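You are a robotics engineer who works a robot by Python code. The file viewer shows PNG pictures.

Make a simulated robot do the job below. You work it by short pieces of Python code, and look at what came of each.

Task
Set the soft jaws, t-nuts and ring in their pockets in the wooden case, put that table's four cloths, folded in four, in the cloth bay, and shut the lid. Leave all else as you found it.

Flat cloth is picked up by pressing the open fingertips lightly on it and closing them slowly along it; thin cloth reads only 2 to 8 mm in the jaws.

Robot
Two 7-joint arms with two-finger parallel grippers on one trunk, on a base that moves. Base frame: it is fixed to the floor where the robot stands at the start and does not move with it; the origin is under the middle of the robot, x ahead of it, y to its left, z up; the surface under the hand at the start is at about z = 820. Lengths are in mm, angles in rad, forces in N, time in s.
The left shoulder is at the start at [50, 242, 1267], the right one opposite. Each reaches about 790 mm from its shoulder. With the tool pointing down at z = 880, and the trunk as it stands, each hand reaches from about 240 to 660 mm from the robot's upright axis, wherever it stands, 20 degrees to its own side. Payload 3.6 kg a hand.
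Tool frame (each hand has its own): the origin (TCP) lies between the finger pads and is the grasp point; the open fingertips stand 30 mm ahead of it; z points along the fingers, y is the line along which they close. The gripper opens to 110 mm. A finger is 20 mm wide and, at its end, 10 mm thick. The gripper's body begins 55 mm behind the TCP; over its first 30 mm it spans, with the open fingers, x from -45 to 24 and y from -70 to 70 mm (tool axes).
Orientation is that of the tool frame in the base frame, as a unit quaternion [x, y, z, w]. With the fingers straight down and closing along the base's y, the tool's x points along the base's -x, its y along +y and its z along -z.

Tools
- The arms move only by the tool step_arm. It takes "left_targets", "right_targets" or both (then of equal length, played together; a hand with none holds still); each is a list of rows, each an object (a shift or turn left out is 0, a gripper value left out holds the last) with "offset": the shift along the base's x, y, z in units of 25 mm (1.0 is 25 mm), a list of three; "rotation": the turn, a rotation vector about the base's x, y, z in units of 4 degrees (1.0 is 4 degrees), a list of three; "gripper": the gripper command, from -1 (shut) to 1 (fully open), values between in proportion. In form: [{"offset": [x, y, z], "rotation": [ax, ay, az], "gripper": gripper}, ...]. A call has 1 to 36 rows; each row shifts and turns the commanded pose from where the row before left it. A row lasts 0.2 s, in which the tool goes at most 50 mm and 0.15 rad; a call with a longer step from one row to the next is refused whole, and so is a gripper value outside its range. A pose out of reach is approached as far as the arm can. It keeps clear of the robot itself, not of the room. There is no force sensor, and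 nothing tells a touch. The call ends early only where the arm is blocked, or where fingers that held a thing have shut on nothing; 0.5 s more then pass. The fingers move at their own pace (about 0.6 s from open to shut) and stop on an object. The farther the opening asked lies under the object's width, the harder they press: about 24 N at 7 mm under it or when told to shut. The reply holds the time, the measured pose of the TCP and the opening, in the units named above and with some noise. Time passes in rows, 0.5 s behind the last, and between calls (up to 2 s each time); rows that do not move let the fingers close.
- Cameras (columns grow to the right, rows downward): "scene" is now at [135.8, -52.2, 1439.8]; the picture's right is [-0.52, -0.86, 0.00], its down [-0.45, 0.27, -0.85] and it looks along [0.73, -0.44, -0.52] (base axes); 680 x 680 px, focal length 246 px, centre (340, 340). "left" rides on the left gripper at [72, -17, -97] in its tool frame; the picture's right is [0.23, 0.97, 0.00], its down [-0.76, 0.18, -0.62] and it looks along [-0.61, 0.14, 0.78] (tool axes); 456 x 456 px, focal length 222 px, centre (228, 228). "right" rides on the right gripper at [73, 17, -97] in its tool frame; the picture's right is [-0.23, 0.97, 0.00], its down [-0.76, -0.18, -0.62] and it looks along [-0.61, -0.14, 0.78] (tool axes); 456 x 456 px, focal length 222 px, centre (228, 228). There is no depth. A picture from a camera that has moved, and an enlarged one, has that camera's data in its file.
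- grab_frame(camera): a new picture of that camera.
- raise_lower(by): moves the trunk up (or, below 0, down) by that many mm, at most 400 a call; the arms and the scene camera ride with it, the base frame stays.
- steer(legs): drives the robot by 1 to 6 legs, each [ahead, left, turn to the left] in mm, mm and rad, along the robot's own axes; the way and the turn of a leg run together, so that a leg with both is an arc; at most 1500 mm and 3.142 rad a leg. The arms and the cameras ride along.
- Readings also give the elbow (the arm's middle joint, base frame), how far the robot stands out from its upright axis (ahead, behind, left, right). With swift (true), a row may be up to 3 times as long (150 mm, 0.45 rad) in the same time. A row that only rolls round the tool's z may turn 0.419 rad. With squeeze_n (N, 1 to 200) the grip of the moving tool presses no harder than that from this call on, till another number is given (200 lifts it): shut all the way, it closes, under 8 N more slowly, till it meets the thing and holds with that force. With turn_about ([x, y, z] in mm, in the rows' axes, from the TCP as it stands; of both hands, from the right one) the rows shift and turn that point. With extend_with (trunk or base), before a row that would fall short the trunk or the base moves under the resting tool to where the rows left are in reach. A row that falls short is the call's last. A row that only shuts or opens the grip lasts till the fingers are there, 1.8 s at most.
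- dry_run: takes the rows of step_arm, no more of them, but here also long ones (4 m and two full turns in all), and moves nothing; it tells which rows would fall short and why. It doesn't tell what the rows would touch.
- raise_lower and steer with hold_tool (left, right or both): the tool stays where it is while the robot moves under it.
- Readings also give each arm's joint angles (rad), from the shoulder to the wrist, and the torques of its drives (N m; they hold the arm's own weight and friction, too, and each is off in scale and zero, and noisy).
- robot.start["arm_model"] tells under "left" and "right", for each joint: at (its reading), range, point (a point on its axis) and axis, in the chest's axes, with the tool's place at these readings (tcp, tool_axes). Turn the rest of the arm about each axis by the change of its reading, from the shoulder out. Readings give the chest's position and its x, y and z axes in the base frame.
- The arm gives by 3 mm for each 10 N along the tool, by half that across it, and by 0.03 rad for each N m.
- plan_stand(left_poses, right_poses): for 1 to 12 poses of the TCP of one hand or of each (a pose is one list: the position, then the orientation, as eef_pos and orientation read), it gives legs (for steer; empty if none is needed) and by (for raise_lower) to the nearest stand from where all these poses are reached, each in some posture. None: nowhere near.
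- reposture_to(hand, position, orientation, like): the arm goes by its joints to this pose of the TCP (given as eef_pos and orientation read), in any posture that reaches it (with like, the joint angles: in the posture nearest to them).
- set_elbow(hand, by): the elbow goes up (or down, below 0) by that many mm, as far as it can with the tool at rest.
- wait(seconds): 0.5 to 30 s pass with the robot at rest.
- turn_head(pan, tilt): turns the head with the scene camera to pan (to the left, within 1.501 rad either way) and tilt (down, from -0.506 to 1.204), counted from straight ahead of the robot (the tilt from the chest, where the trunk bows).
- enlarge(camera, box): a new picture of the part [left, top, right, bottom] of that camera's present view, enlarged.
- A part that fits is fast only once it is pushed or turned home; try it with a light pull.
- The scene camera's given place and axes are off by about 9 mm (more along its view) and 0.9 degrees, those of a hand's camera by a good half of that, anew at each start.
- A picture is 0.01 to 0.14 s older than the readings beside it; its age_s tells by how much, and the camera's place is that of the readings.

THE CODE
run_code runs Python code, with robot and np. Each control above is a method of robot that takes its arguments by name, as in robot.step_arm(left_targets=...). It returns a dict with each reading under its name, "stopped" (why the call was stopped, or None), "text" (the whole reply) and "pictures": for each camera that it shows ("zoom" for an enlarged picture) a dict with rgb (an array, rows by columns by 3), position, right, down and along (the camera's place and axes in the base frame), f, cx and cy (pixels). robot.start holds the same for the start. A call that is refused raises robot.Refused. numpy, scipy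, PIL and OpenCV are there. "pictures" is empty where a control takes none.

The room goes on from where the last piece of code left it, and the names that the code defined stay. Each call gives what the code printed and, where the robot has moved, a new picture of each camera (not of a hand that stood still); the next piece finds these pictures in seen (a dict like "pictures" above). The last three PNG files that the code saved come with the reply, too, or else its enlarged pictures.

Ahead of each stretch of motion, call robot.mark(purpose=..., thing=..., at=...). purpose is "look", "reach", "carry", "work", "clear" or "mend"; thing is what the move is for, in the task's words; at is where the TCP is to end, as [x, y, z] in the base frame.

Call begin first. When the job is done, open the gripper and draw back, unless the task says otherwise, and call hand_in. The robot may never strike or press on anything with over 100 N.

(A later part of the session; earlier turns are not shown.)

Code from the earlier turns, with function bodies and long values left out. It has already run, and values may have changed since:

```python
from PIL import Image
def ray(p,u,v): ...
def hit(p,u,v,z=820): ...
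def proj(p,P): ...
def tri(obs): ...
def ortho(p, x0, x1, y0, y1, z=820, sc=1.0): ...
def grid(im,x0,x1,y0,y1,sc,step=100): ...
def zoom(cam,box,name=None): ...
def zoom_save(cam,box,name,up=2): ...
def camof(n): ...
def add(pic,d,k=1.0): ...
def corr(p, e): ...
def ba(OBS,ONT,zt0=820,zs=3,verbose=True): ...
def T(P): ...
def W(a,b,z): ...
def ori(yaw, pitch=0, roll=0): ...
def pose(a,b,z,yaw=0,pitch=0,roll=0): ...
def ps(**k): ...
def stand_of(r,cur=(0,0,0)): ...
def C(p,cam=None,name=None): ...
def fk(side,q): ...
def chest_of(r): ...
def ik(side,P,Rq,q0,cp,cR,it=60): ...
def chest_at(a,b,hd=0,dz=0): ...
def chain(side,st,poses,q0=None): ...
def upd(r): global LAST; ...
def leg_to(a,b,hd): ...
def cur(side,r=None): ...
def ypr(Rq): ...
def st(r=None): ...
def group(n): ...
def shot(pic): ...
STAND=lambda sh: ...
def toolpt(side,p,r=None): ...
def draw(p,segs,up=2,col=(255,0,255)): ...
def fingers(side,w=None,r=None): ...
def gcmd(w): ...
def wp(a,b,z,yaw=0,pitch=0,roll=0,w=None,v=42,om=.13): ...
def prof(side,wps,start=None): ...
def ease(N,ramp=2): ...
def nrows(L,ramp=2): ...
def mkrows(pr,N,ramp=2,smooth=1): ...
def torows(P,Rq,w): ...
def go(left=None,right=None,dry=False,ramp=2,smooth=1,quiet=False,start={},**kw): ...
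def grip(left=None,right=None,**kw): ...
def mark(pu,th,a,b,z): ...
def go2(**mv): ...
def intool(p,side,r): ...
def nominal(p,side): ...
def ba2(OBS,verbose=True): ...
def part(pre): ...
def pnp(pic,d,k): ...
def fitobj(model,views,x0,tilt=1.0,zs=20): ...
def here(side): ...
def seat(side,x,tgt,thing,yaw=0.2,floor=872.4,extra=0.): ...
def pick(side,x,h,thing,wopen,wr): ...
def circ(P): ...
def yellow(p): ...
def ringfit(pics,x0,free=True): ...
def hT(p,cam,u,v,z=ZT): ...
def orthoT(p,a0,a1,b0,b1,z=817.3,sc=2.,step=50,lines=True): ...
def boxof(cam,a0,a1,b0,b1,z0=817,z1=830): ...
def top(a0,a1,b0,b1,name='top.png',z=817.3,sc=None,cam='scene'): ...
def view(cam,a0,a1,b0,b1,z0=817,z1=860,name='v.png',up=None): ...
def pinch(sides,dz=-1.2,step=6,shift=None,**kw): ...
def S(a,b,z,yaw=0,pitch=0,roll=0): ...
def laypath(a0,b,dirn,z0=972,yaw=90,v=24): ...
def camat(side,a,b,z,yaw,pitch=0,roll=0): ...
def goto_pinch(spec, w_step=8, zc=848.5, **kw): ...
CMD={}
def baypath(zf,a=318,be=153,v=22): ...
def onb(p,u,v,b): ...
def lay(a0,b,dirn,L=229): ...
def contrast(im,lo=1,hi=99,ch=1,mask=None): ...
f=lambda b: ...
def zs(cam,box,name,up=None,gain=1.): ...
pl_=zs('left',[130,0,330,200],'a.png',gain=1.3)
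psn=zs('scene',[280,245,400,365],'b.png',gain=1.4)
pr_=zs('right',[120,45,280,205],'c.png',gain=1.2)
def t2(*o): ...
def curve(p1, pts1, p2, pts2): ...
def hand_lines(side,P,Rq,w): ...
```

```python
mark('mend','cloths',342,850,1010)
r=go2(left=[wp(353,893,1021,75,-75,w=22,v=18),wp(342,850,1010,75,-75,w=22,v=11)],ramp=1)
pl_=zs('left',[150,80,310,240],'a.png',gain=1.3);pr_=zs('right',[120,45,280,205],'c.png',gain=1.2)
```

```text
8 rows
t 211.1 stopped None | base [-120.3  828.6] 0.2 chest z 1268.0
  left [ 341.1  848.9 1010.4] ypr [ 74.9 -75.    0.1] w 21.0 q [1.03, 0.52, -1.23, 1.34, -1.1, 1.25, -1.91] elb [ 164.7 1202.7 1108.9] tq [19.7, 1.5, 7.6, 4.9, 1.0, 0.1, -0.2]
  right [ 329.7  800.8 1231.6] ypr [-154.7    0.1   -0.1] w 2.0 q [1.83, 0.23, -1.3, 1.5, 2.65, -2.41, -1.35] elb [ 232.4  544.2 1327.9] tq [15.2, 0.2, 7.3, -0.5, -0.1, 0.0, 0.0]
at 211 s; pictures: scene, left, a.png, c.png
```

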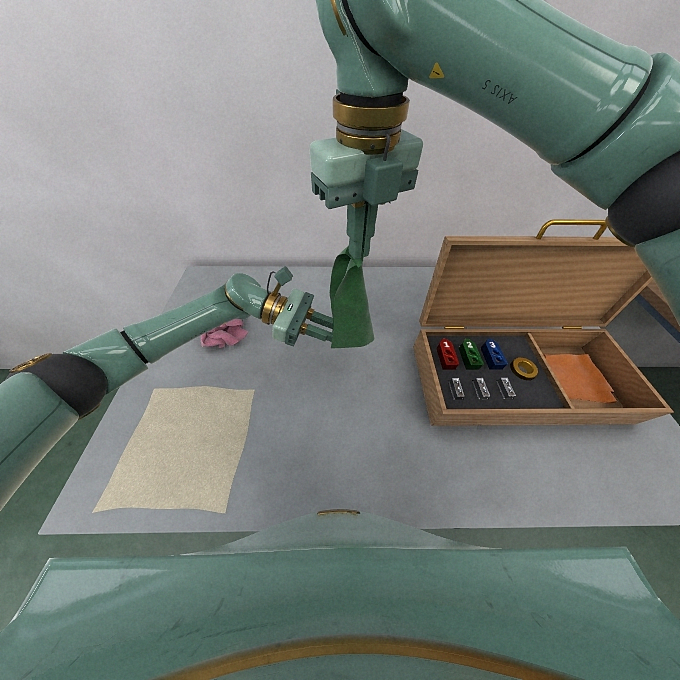

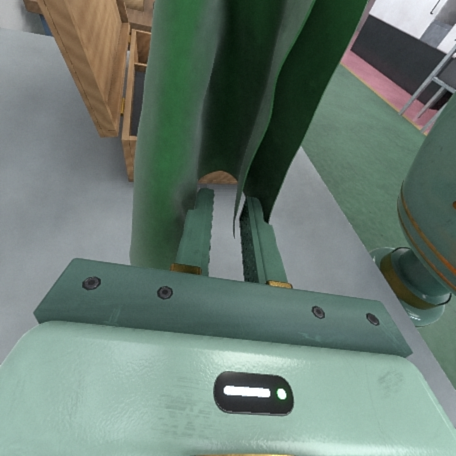

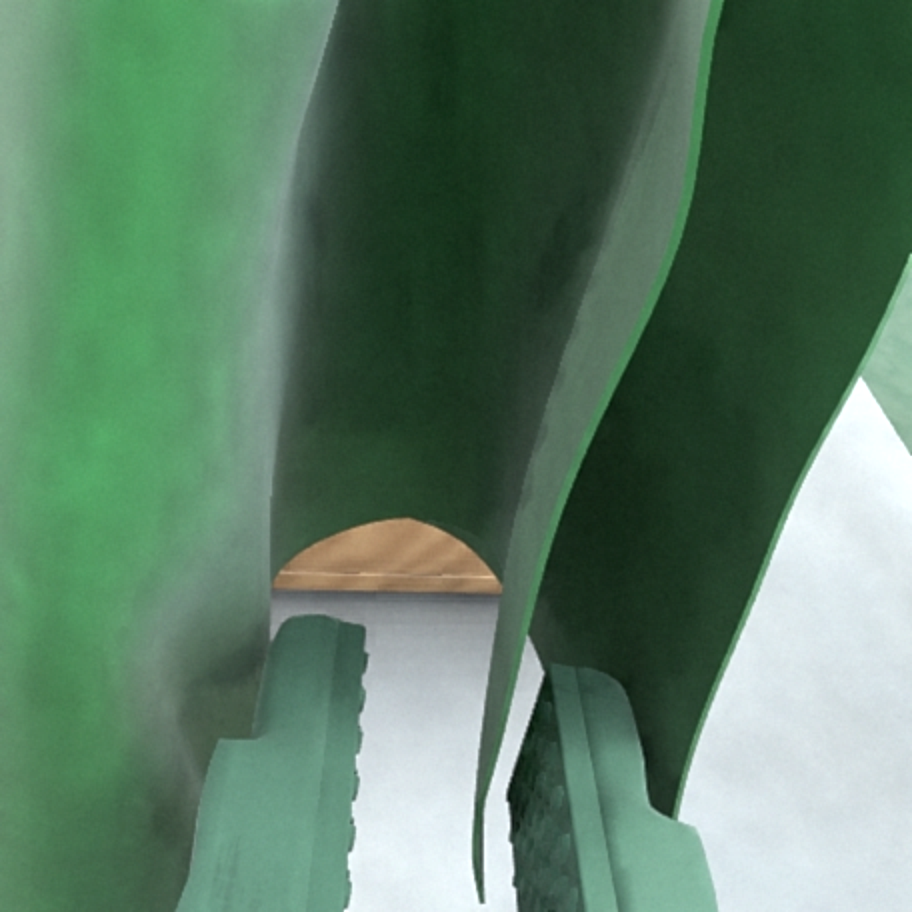

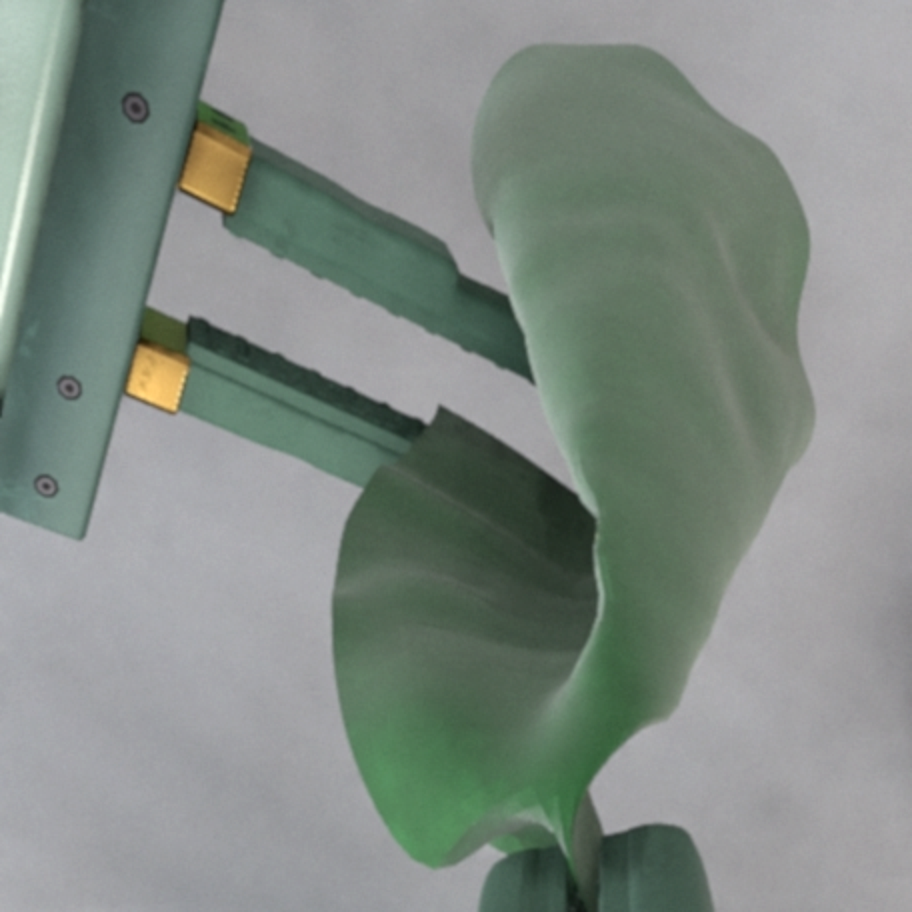

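```python
r=grip(left=0)
def tipwp(a,b,z,yaw,pitch=0,roll=0,**k):
    q=wp(a,b,z,yaw,pitch,roll,**k);q['P']=q['P']-q['R'].apply([0,0,30]);return q
def tips(side): return T(toolpt(side,[0,0,30]))
def sync(L,R,n):
    for l,r_,k in zip(L,R,n):
        for q in(l,r_): q['n']=k;q['v']=1e3;q['om']=10
    return dict(left=L,right=R)
if 1<r['left_grip_width']<8:
    Rt=[(345,790,1195,212),(375,770,1175,222),(410,752,1135,233),(440,745,1095,240)];ph=[25,48,70,90];rad=[200,206,214,222]
    Lw=[tipwp(a,b+q*np.sin(np.radians(f)),z-q*np.cos(np.radians(f)),yw,pt) for (a,b,z,_),f,q,yw,pt in zip(Rt,ph,rad,[80,85,90,90],[-60,-41,-20,0])]
    mark('mend','cloths',440,967,1125)
    r=go2(**sync(Lw,[tipwp(*t) for t in Rt],[3.5,3.5,3.5,3.5]))
    psn=view('scene',400,480,700,1020,820,1120,'a.png',up=2)
```

```text
grip 1.8 2.0 None
16 rows
t 216.2 stopped None | base [-120.4  828.7] 0.2 chest z 1267.9
  left [ 440.3  967.6 1125.7] ypr [89.6 -0.1 -0.1] w 1.8 q [1.9, 0.37, -1.83, 1.23, -1.86, 1.8, -1.32] elb [ 221.6 1158.3 1332. ] tq [22.9, -0.3, 7.4, -1.2, 0.1, 0.0, -0.2]
  right [ 439.7  745.5 1125.1] ypr [-120.2    0.1    0.2] w 2.0 q [1.51, 0.2, -1.12, 1.14, 2.17, -2.42, -2.4] elb [ 238.3  553.  1234.1] tq [17.9, -0.4, 6.4, 1.9, -0.0, 0.0, 0.0]
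at 218 s; pictures: scene, right, left, a.png
```

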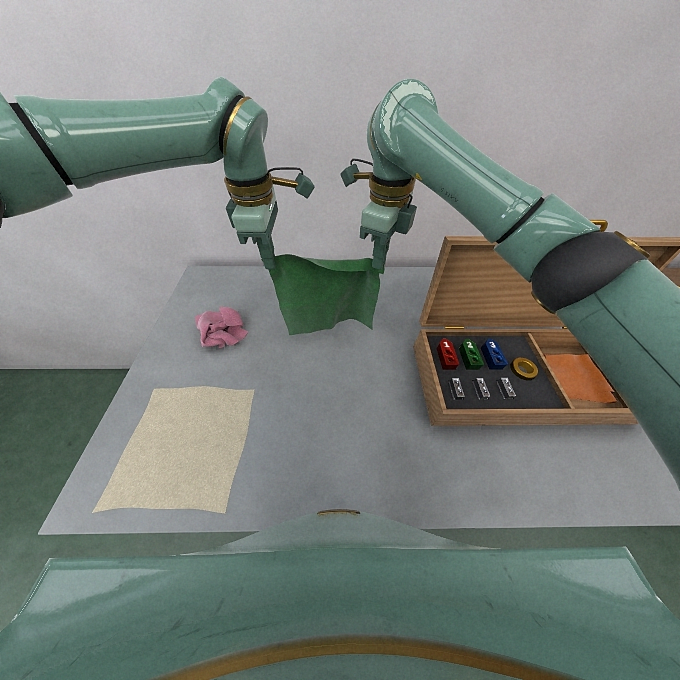

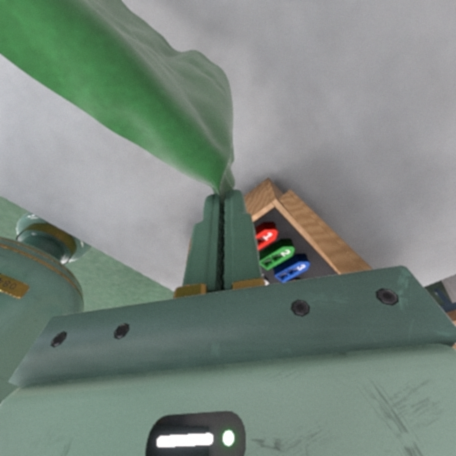

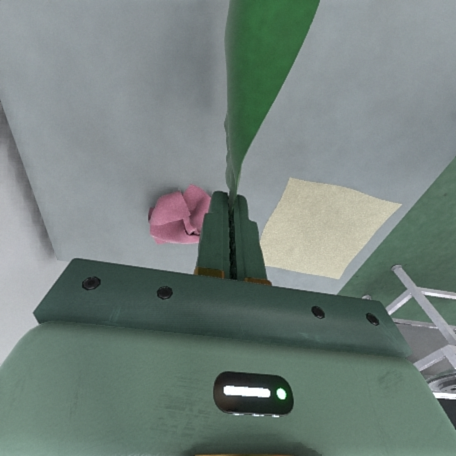

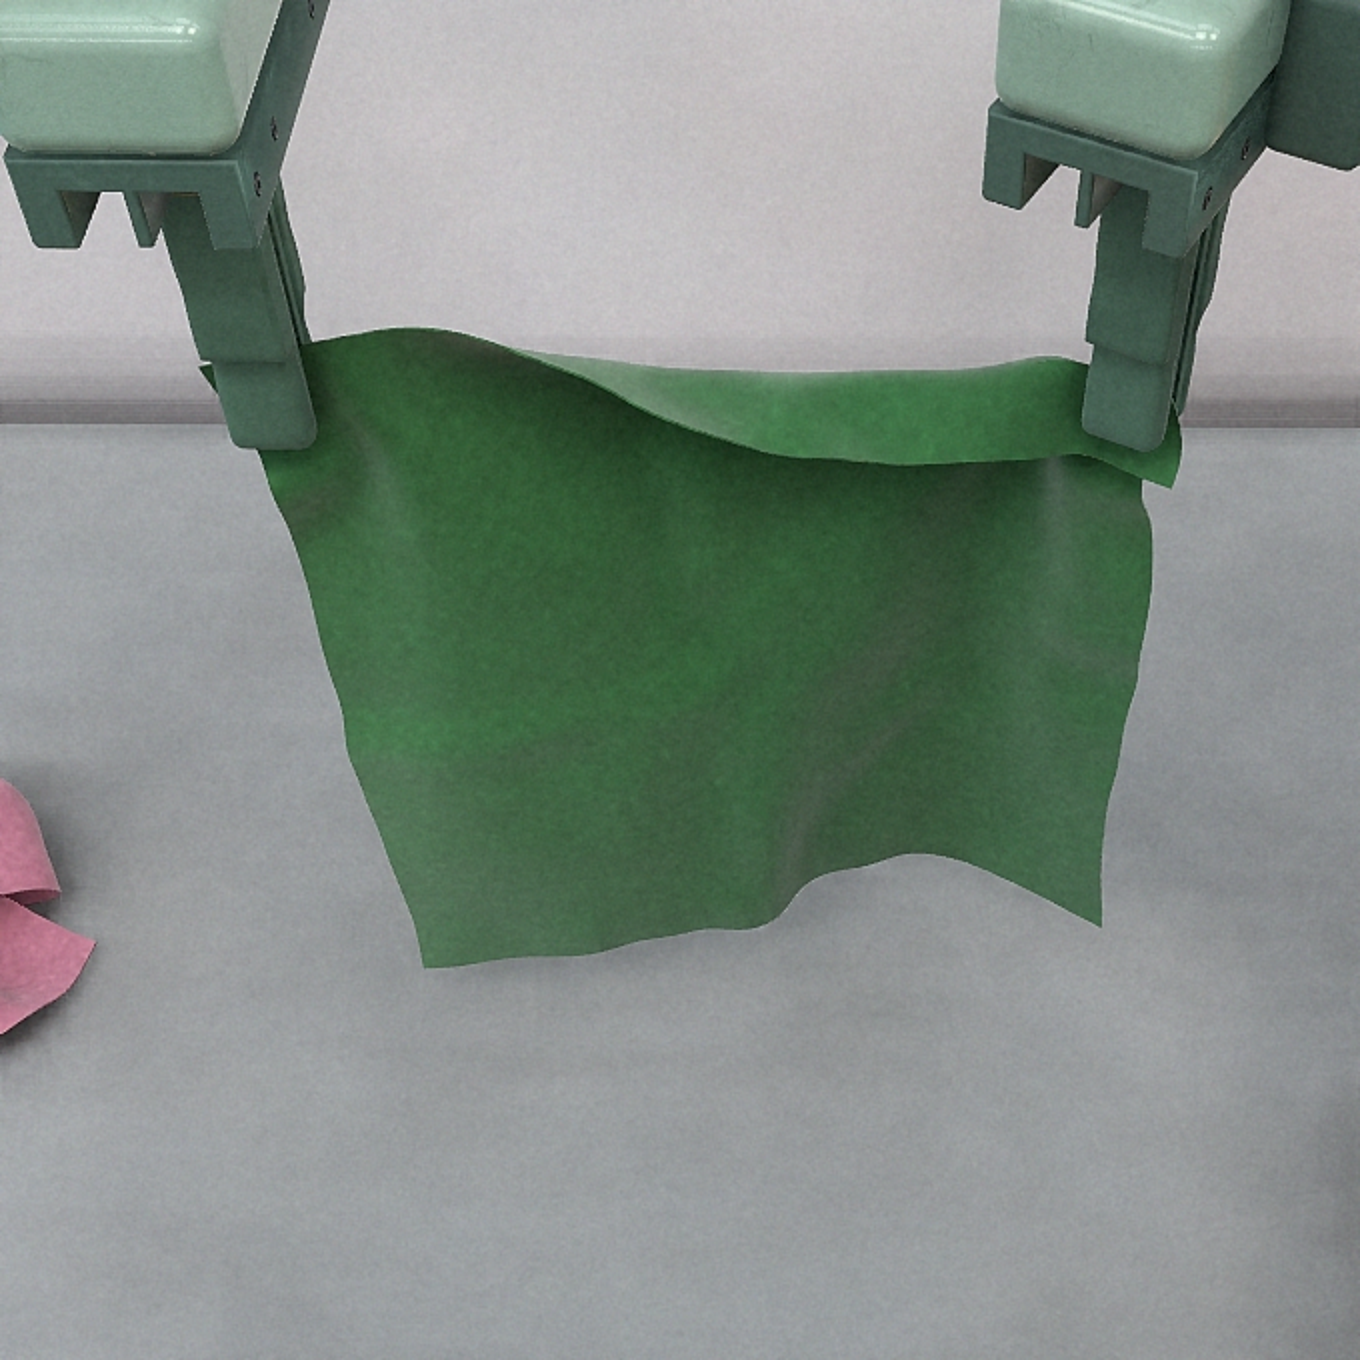

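```python
prof_=[(418,1074),(350,1050),(280,985),(215,912),(168,862),(145,850),(138,833)]
mark('mend','cloths',138,972,863)
mv=sync([tipwp(a,972.5,z,90) for a,z in prof_],[tipwp(a,741,z+(0 if z<900 else -8),240+min(i,3)*5) for i,(a,z) in enumerate(prof_)],[1.6,3,3.6,3.6,2.8,1.4,1.3])
r=go2(**mv)
top(90,420,700,1020,'a.png');
```

```text
19 rows
t 222.1 stopped None | base [-120.3  828.6] 0.2 chest z 1267.7
  left [137.6 972.6 862.7] ypr [90.1  0.1  0.2] w 1.8 q [1.35, 0.62, -2.11, 2.24, -2.66, 1.44, -0.17] elb [ 179.  1233.7 1171.2] tq [12.4, 0.2, 4.9, 5.4, 0.0, 0.1, -0.2]
  right [137.6 740.4 863.1] ypr [-104.7    0.1   -0.2] w 2.0 q [0.65, 0.52, -1.35, 2.16, 1.42, -2.14, -2.25] elb [  87.3  455.7 1030. ] tq [7.8, 0.2, 4.6, 4.4, -0.0, 0.0, -0.0]
at 222 s; pictures: scene, right, left, a.png
```

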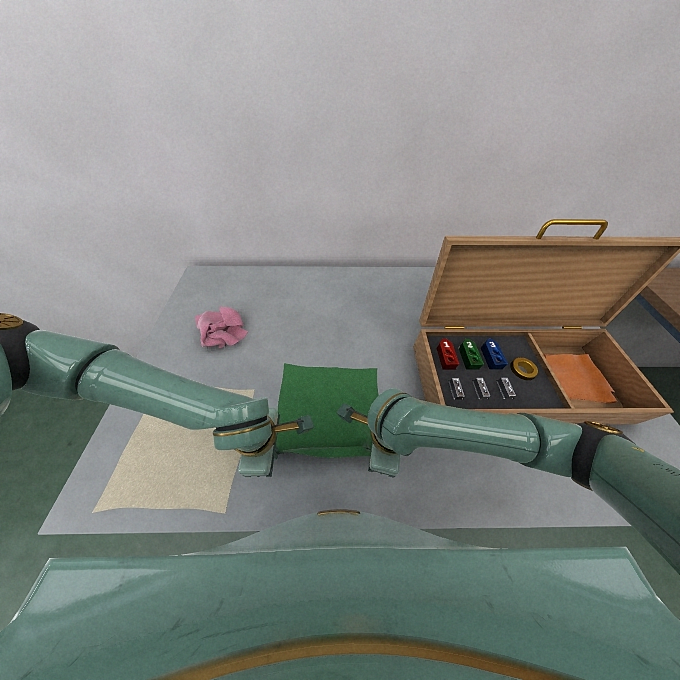

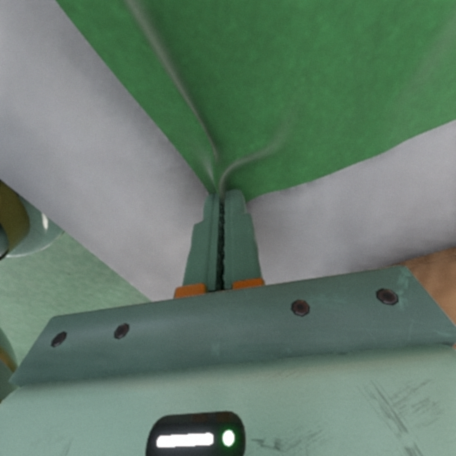

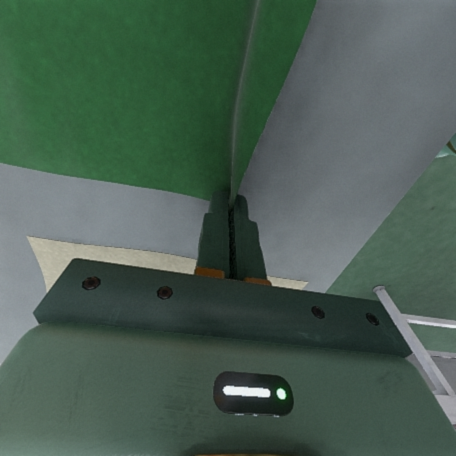

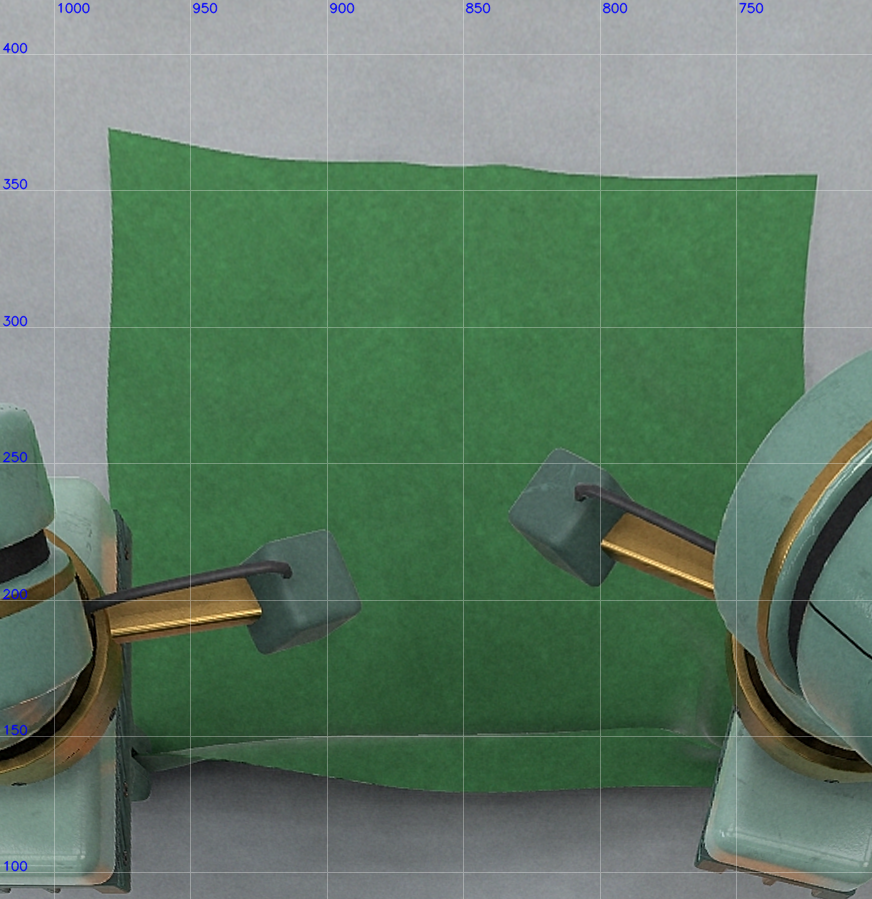

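```python
mark('clear','cloths',136,741,905)
r=grip(left=28,right=28)
mark('reach','cloths',232,752,920)
r=go2(right=[wp(135,740,900,255,v=18),wp(185,742,930,175,w=48,om=.145),wp(228,752,920,90,om=.145)],left=[wp(135,973,900,90,v=9),wp(190,985,930,90,w=48,v=7),wp(243,958,920,90,v=7)])
top(70,400,700,1020,'a.png');
```

```text
grip 27.8 28.0 None
24 rows
t 228.3 stopped None | base [-120.4  828.7] 0.2 chest z 1267.3
  left [242.8 957.8 919.9] ypr [90.1 -0.4 -0. ] w 46.8 q [1.52, 0.6, -1.95, 2.02, -2.3, 1.43, -0.48] elb [ 197.1 1223.9 1218.2] tq [16.4, 0.7, 7.6, 3.4, -0.1, -0.1, -0.2]
  right [228.  752.3 920.2] ypr [89.8 -0.1  0.1] w 49.0 q [1.0, 0.48, -1.38, 1.99, 1.7, -2.08, 0.57] elb [ 163.5  470.4 1094. ] tq [11.3, -0.5, 6.6, 3.2, -0.1, 0.0, -0.0]
at 228 s; pictures: scene, right, left, a.png
```

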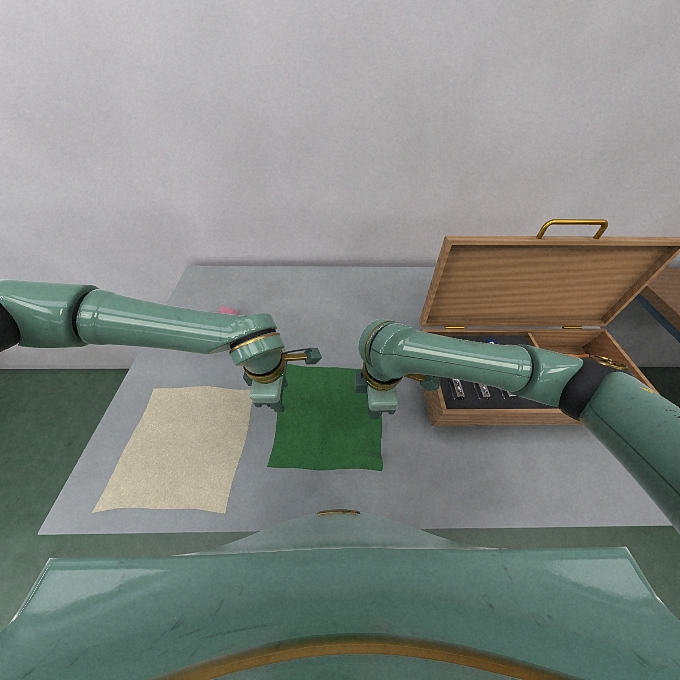

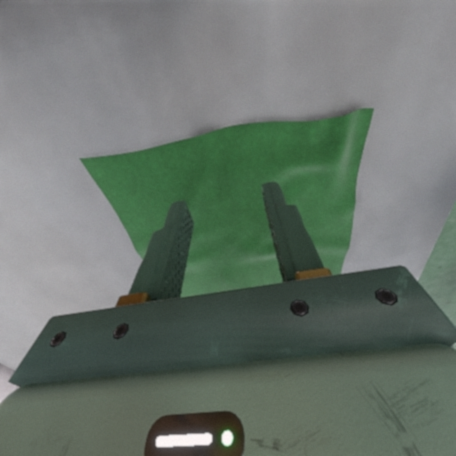

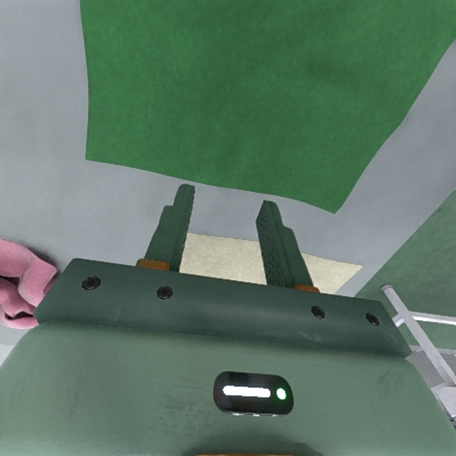

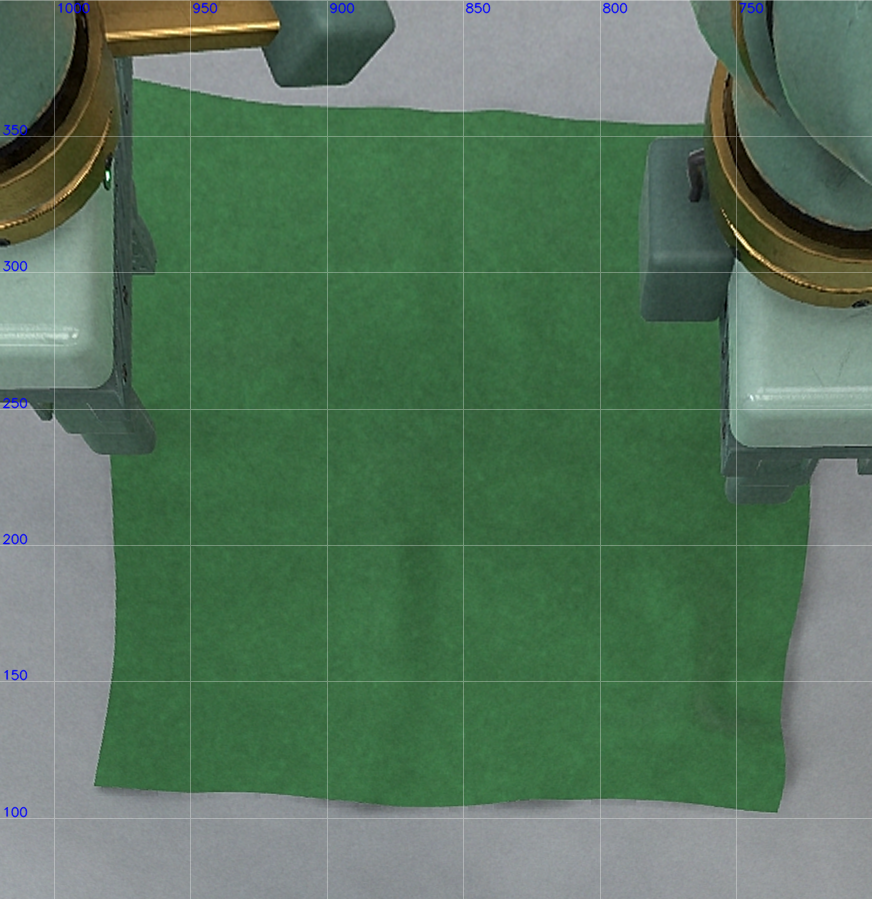

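```python
print('R',hT(seen['right'],'right',80,159,819.5),hT(seen['right'],'right',374,108,821),hT(seen['right'],'right',228,126,820))
print('L',hT(seen['left'],'left',86,160,820),hT(seen['left'],'left',335,213,821),hT(seen['left'],'left',200,181,820))
mark('reach','cloths',226,748,847)
r=goto_pinch(dict(right=(226,748,90),left=(241.5,957,90)),w_step=6,zc=846.5)
top(70,400,700,1020,'a.png');
```

```text
R [354.9 718.2] [105.1 734. ] [219.3 721.2]
L [371.  980.8] [114.  983.2] [264.4 978.5]
t 237.1 stopped None | base [-120.4  828.7] 0.2 chest z 1267.8
  left [241.4 956.4 851.4] ypr [89.6  0.1 -0.3] w 5.5 q [1.38, 0.53, -2.0, 1.88, -2.39, 1.33, -0.45] elb [ 195.1 1208.  1177. ] tq [11.2, 1.1, 1.8, 1.6, -0.1, -0.1, -0.3]
  right [225.4 748.6 849.6] ypr [90.1  0.2  0. ] w 3.0 q [0.83, 0.46, -1.36, 1.86, 1.44, -1.93, 0.36] elb [ 131.1  475.3 1054.9] tq [9.0, 1.0, 4.0, 1.8, -0.4, -0.2, -0.0]
at 237 s; pictures: scene, right, left, a.png
```

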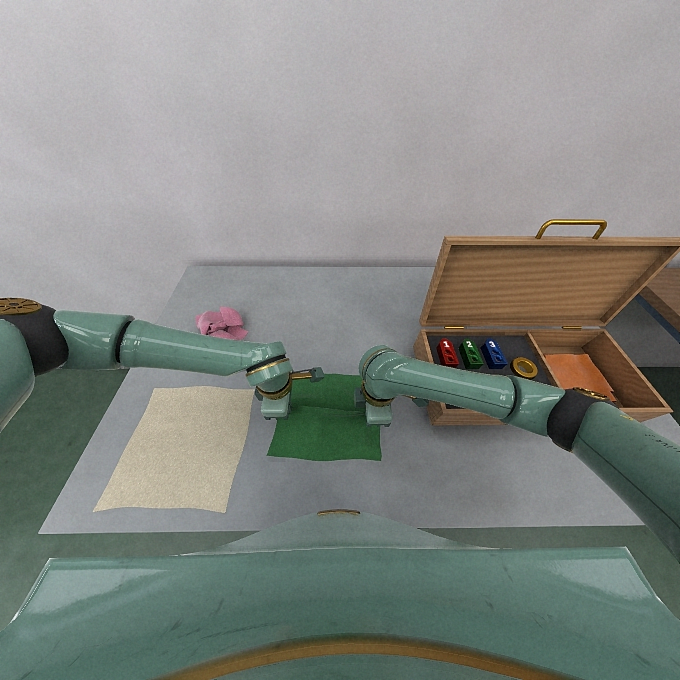

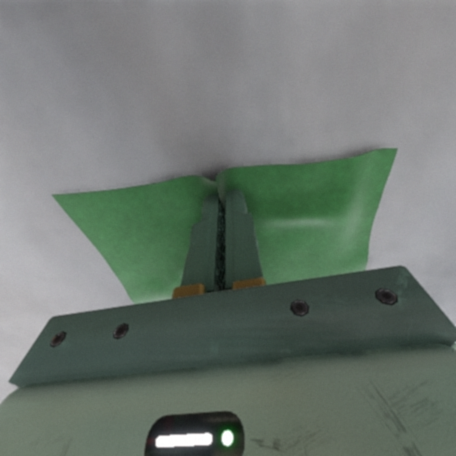

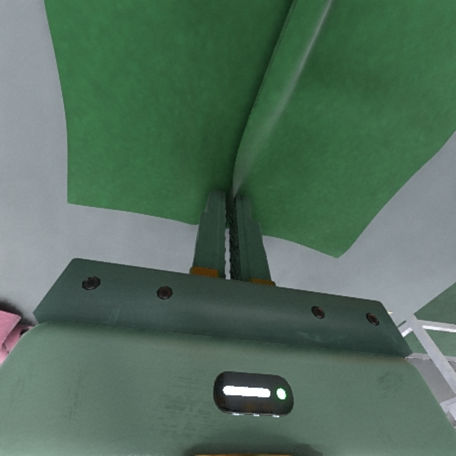

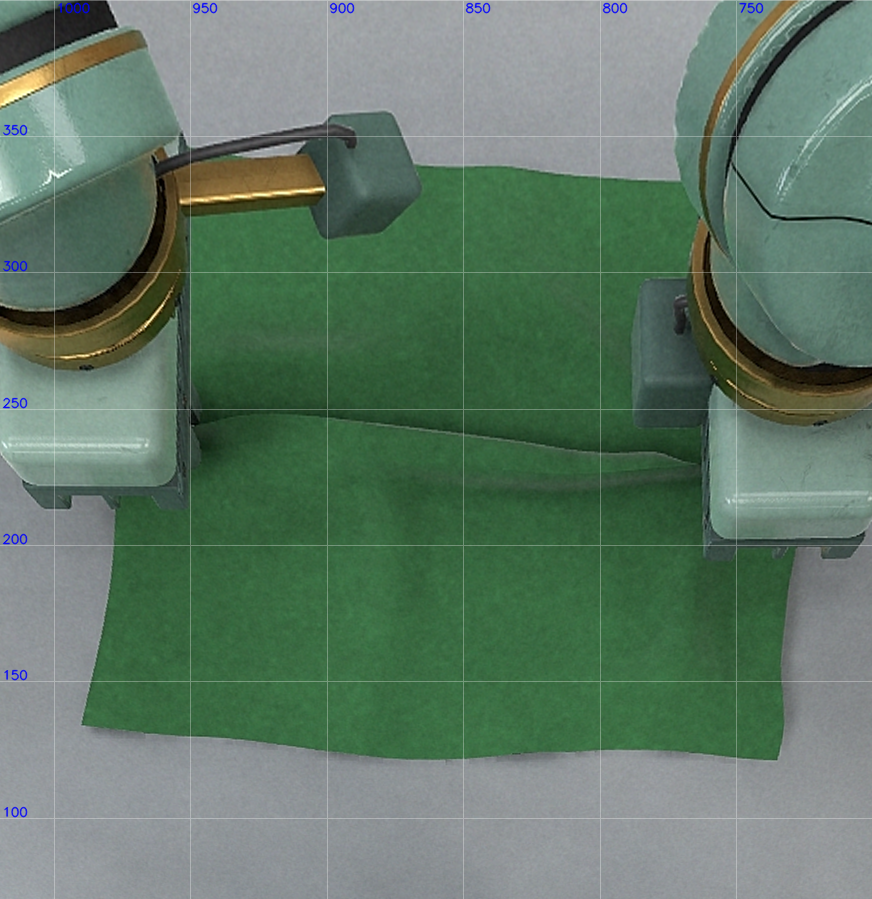

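```python
print('R',hT(seen['right'],'right',52,195,819.5),hT(seen['right'],'right',398,148,821))
print('L',hT(seen['left'],'left',68,203,820),hT(seen['left'],'left',339,257,821))
mark('work','cloths',222,747,992)
r=go2(right=[wp(224,747.5,940,90,v=26),wp(220,747,992,90,v=24)],left=[wp(230,957.5,940,90,v=26),wp(220,958,992,90,v=24)],start=CMD)
zs('right',[150,80,310,240],'a.png');psn=view('scene',140,300,710,1010,830,970,'b.png')
```

```text
R [332.3 716.7] [124.5 732.7]
L [349.9 980.1] [136.  986.6]
8 rows
t 239.2 stopped None | base [-120.4  828.7] 0.2 chest z 1267.5
  left [220.4 957.9 991.7] ypr [90.2  0.  -0.2] w 2.0 q [1.66, 0.64, -1.89, 2.2, -2.22, 1.57, -0.45] elb [ 194.4 1235.7 1259. ] tq [15.6, 0.1, 6.9, 1.8, 0.1, 0.0, -0.3]
  right [220.4 746.7 992.3] ypr [90.2 -0.1 -0.1] w 2.0 q [1.19, 0.51, -1.38, 2.13, 1.96, -2.17, 0.74] elb [ 188.1  461.1 1142.8] tq [11.9, -0.6, 6.3, 2.3, -0.1, -0.0, 0.1]
at 240 s; pictures: scene, right, left, a.png, b.png
```

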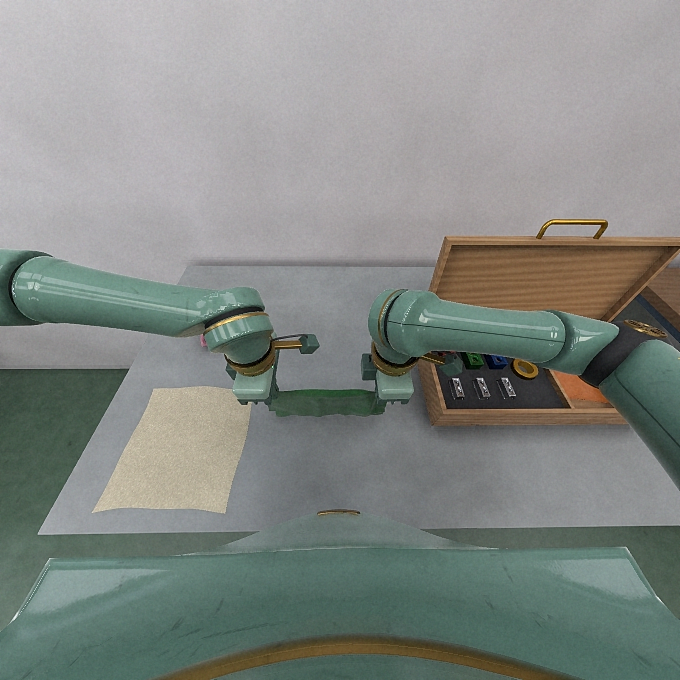

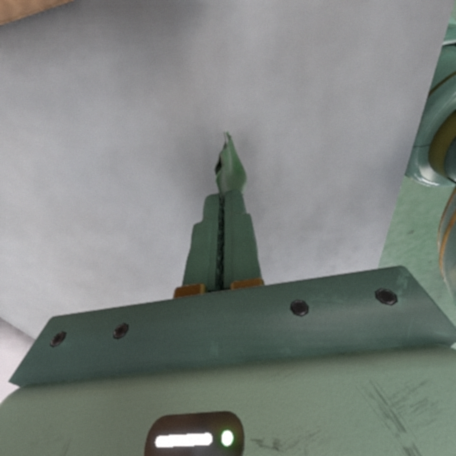

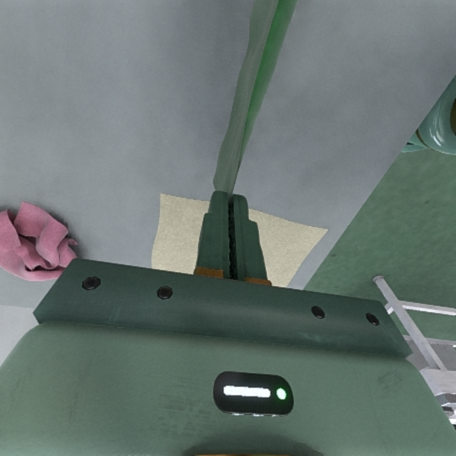

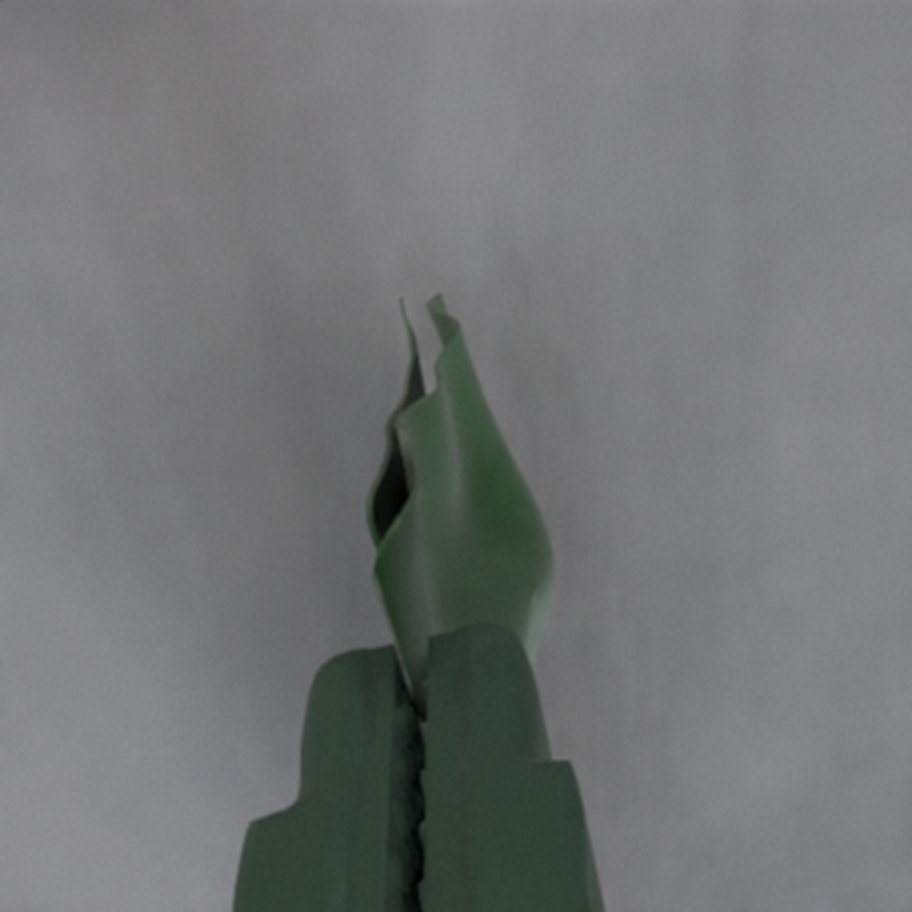

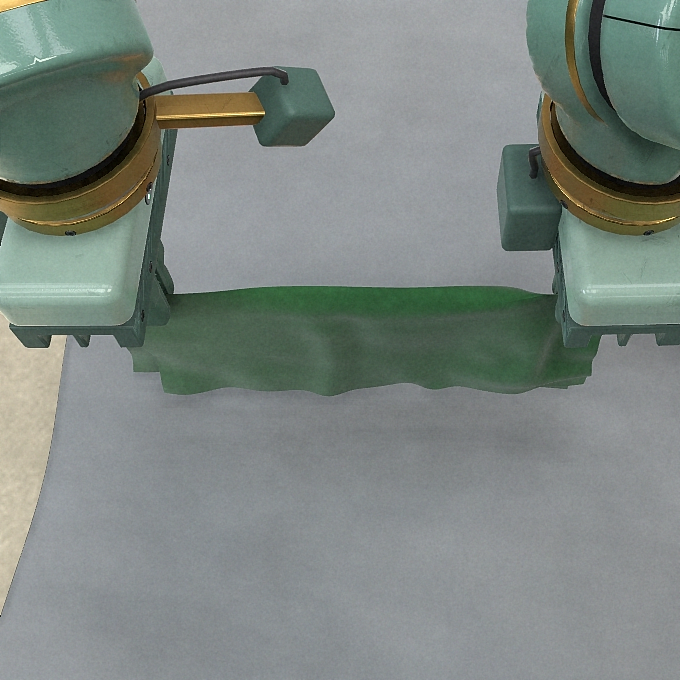

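```python
def layaway(a0,b,roll=10,yaw=90): return [wp(a0+18,b,970,yaw,v=18),wp(a0+73,b,948,yaw,v=20),wp(a0+126,b,908,yaw,0,roll*.4,v=22),wp(a0+162,b,873,yaw,0,roll*.85,v=20),wp(a0+178,b,861,yaw,0,roll,v=15)]
mark('work','cloths',398,747,861)
r=go2(right=layaway(220,746.8),left=layaway(220,958))
top(220,480,700,1000,'a.png');
```

```text
14 rows
t 243.7 stopped None | base [-120.4  828.7] 0.2 chest z 1267.2
  left [397.8 957.8 861. ] ypr [89.7  0.1  9.8] w 2.0 q [1.39, 0.24, -1.89, 0.97, -1.88, 1.47, -1.27] elb [ 224.7 1117.4 1175.8] tq [21.9, -0.1, 5.6, 0.6, 0.2, -0.0, -0.2]
  right [397.6 747.5 860.7] ypr [90.   0.  10.2] w 2.0 q [1.08, 0.09, -1.15, 0.86, 1.65, -1.92, -0.27] elb [ 197.3  585.7 1104. ] tq [15.8, -1.3, 4.3, 3.4, 0.0, 0.0, 0.0]
at 244 s; pictures: scene, right, left, a.png
```

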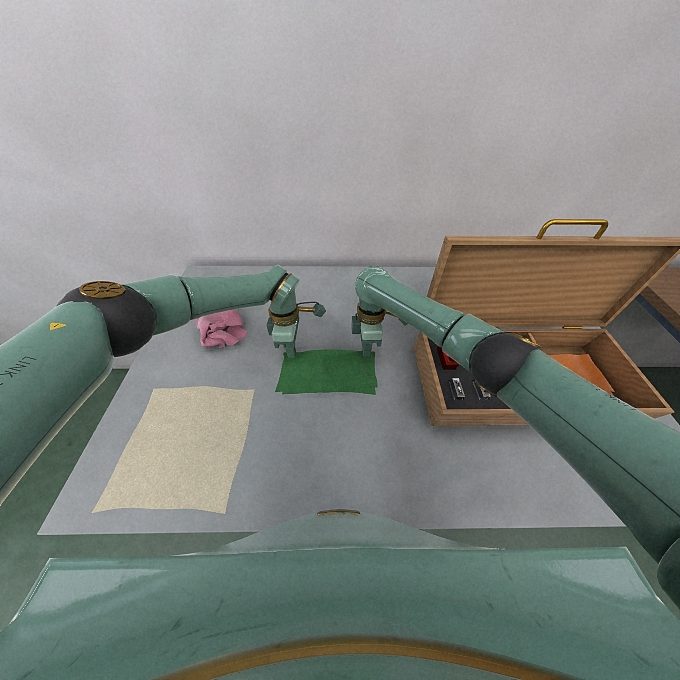

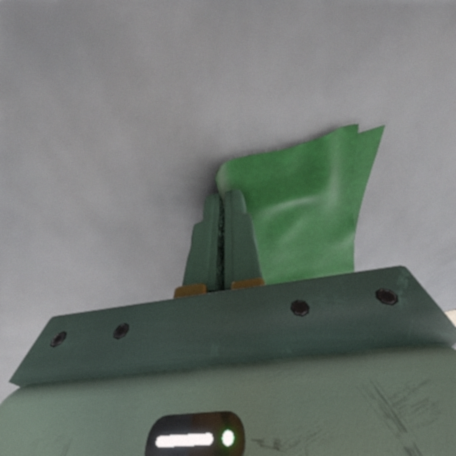

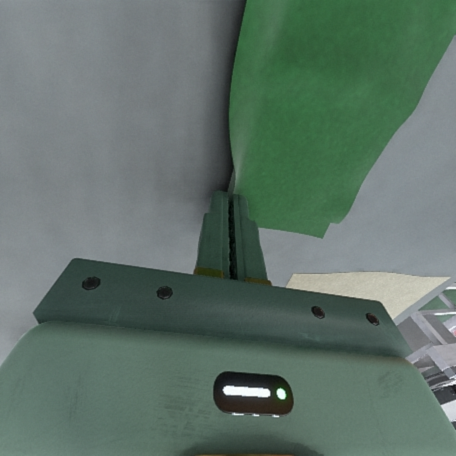

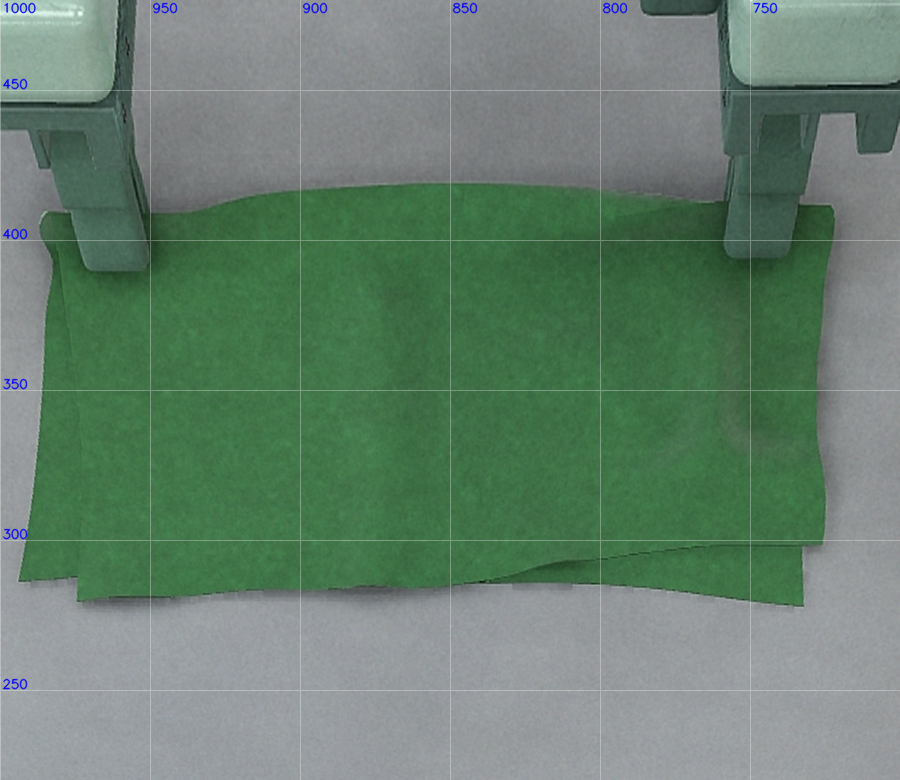

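```python
mark('clear','cloths',404,747,895)
r=grip(left=26,right=26)
mark('reach','cloths',346,854,900)
r=go2(right=[wp(404,747,895,90,0,9,v=18),wp(382,780,920,125,0,4,w=55),wp(346,854,900,180,w=84)],
      left=[wp(404,958,895,90,0,9,v=18),wp(380,1030,945,90,0,4,v=30),wp(270,1150,960,90,w=48,v=25)])
top(220,480,700,1000,'a.png');
```

```text
grip 26.0 26.0 None
16 rows
t 248.2 stopped None | base [-120.3  828.6] 0.2 chest z 1267.2
  left [ 269.8 1149.9  960.1] ypr [90.1 -0.1  0.2] w 48.0 q [1.68, 1.14, -2.0, 2.02, -2.15, 1.43, -1.07] elb [  83.6 1343.3 1258.1] tq [14.3, -0.3, 7.7, 1.5, 0.1, 0.0, -0.2]
  right [347.1 854.7 900. ] ypr [179.9   0.   -0.1] w 82.5 q [1.04, 0.01, -1.22, 1.22, 1.54, -1.99, -1.41] elb [ 189.   610.3 1093.1] tq [15.0, -4.0, 5.5, 3.3, 0.0, -0.1, -0.0]
at 248 s; pictures: scene, right, left, a.png
```

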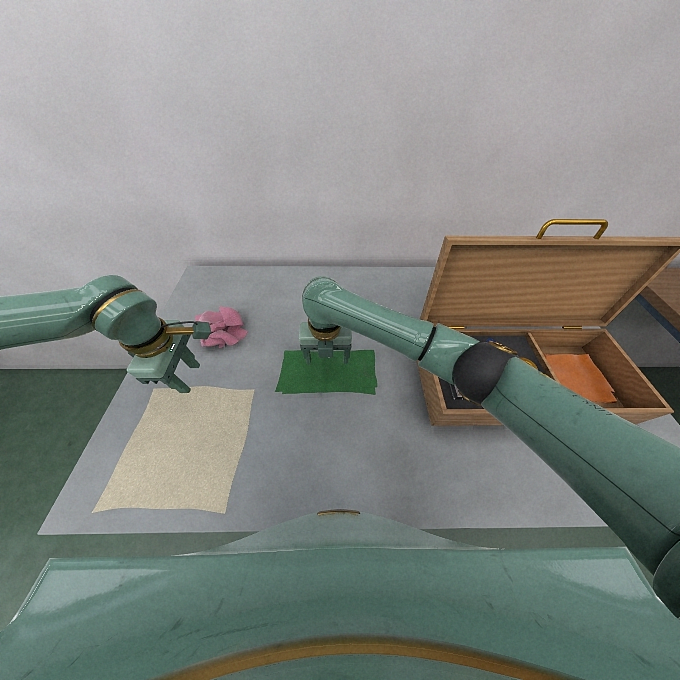

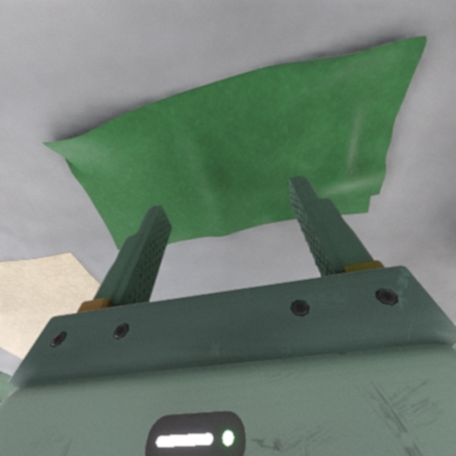

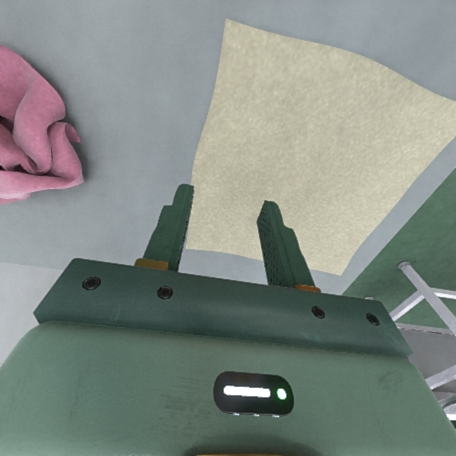

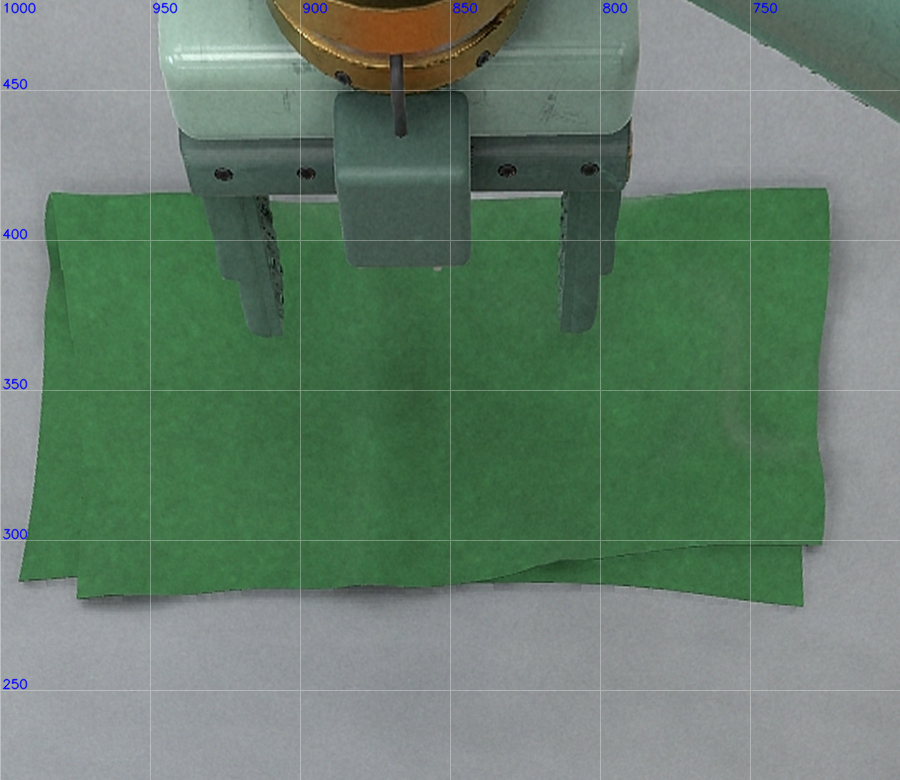

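```python
print([hT(seen['right'],'right',u,v,821) for u,v in[(42,143),(427,36),(379,194),(368,212)]])
mark('reach','cloths',347,853,847)
r=goto_pinch(dict(right=(347,853,180)),w_step=8,zc=846.5)
top(220,480,700,1000,'a.png');zs('right',[100,40,360,300],'b.png');
```

```text
[array([402.8, 986.4]), array([405.1, 719. ]), array([298. , 727.2]), array([279.8, 733.7])]
t 258.0 stopped None | base [-120.3  828.6] 0.2 chest z 1267.3
  left [ 269.2 1150.1  960. ] ypr [90.1 -0.1  0.2] w 48.0 q [1.68, 1.14, -2.0, 2.02, -2.15, 1.43, -1.07] elb [  83.6 1343.3 1258.1] tq [13.8, -0.1, 7.6, 2.0, 0.1, -0.1, -0.2]
  right [346.7 853.5 849.2] ypr [179.9  -0.1  -0. ] w 2.8 q [0.98, -0.02, -1.24, 1.09, 1.4, -1.82, -1.56] elb [ 176.8  621.7 1077.1] tq [12.1, -3.2, 3.7, 2.5, -0.1, 0.0, 0.0]
at 258 s; pictures: scene, right, a.png, b.png
```

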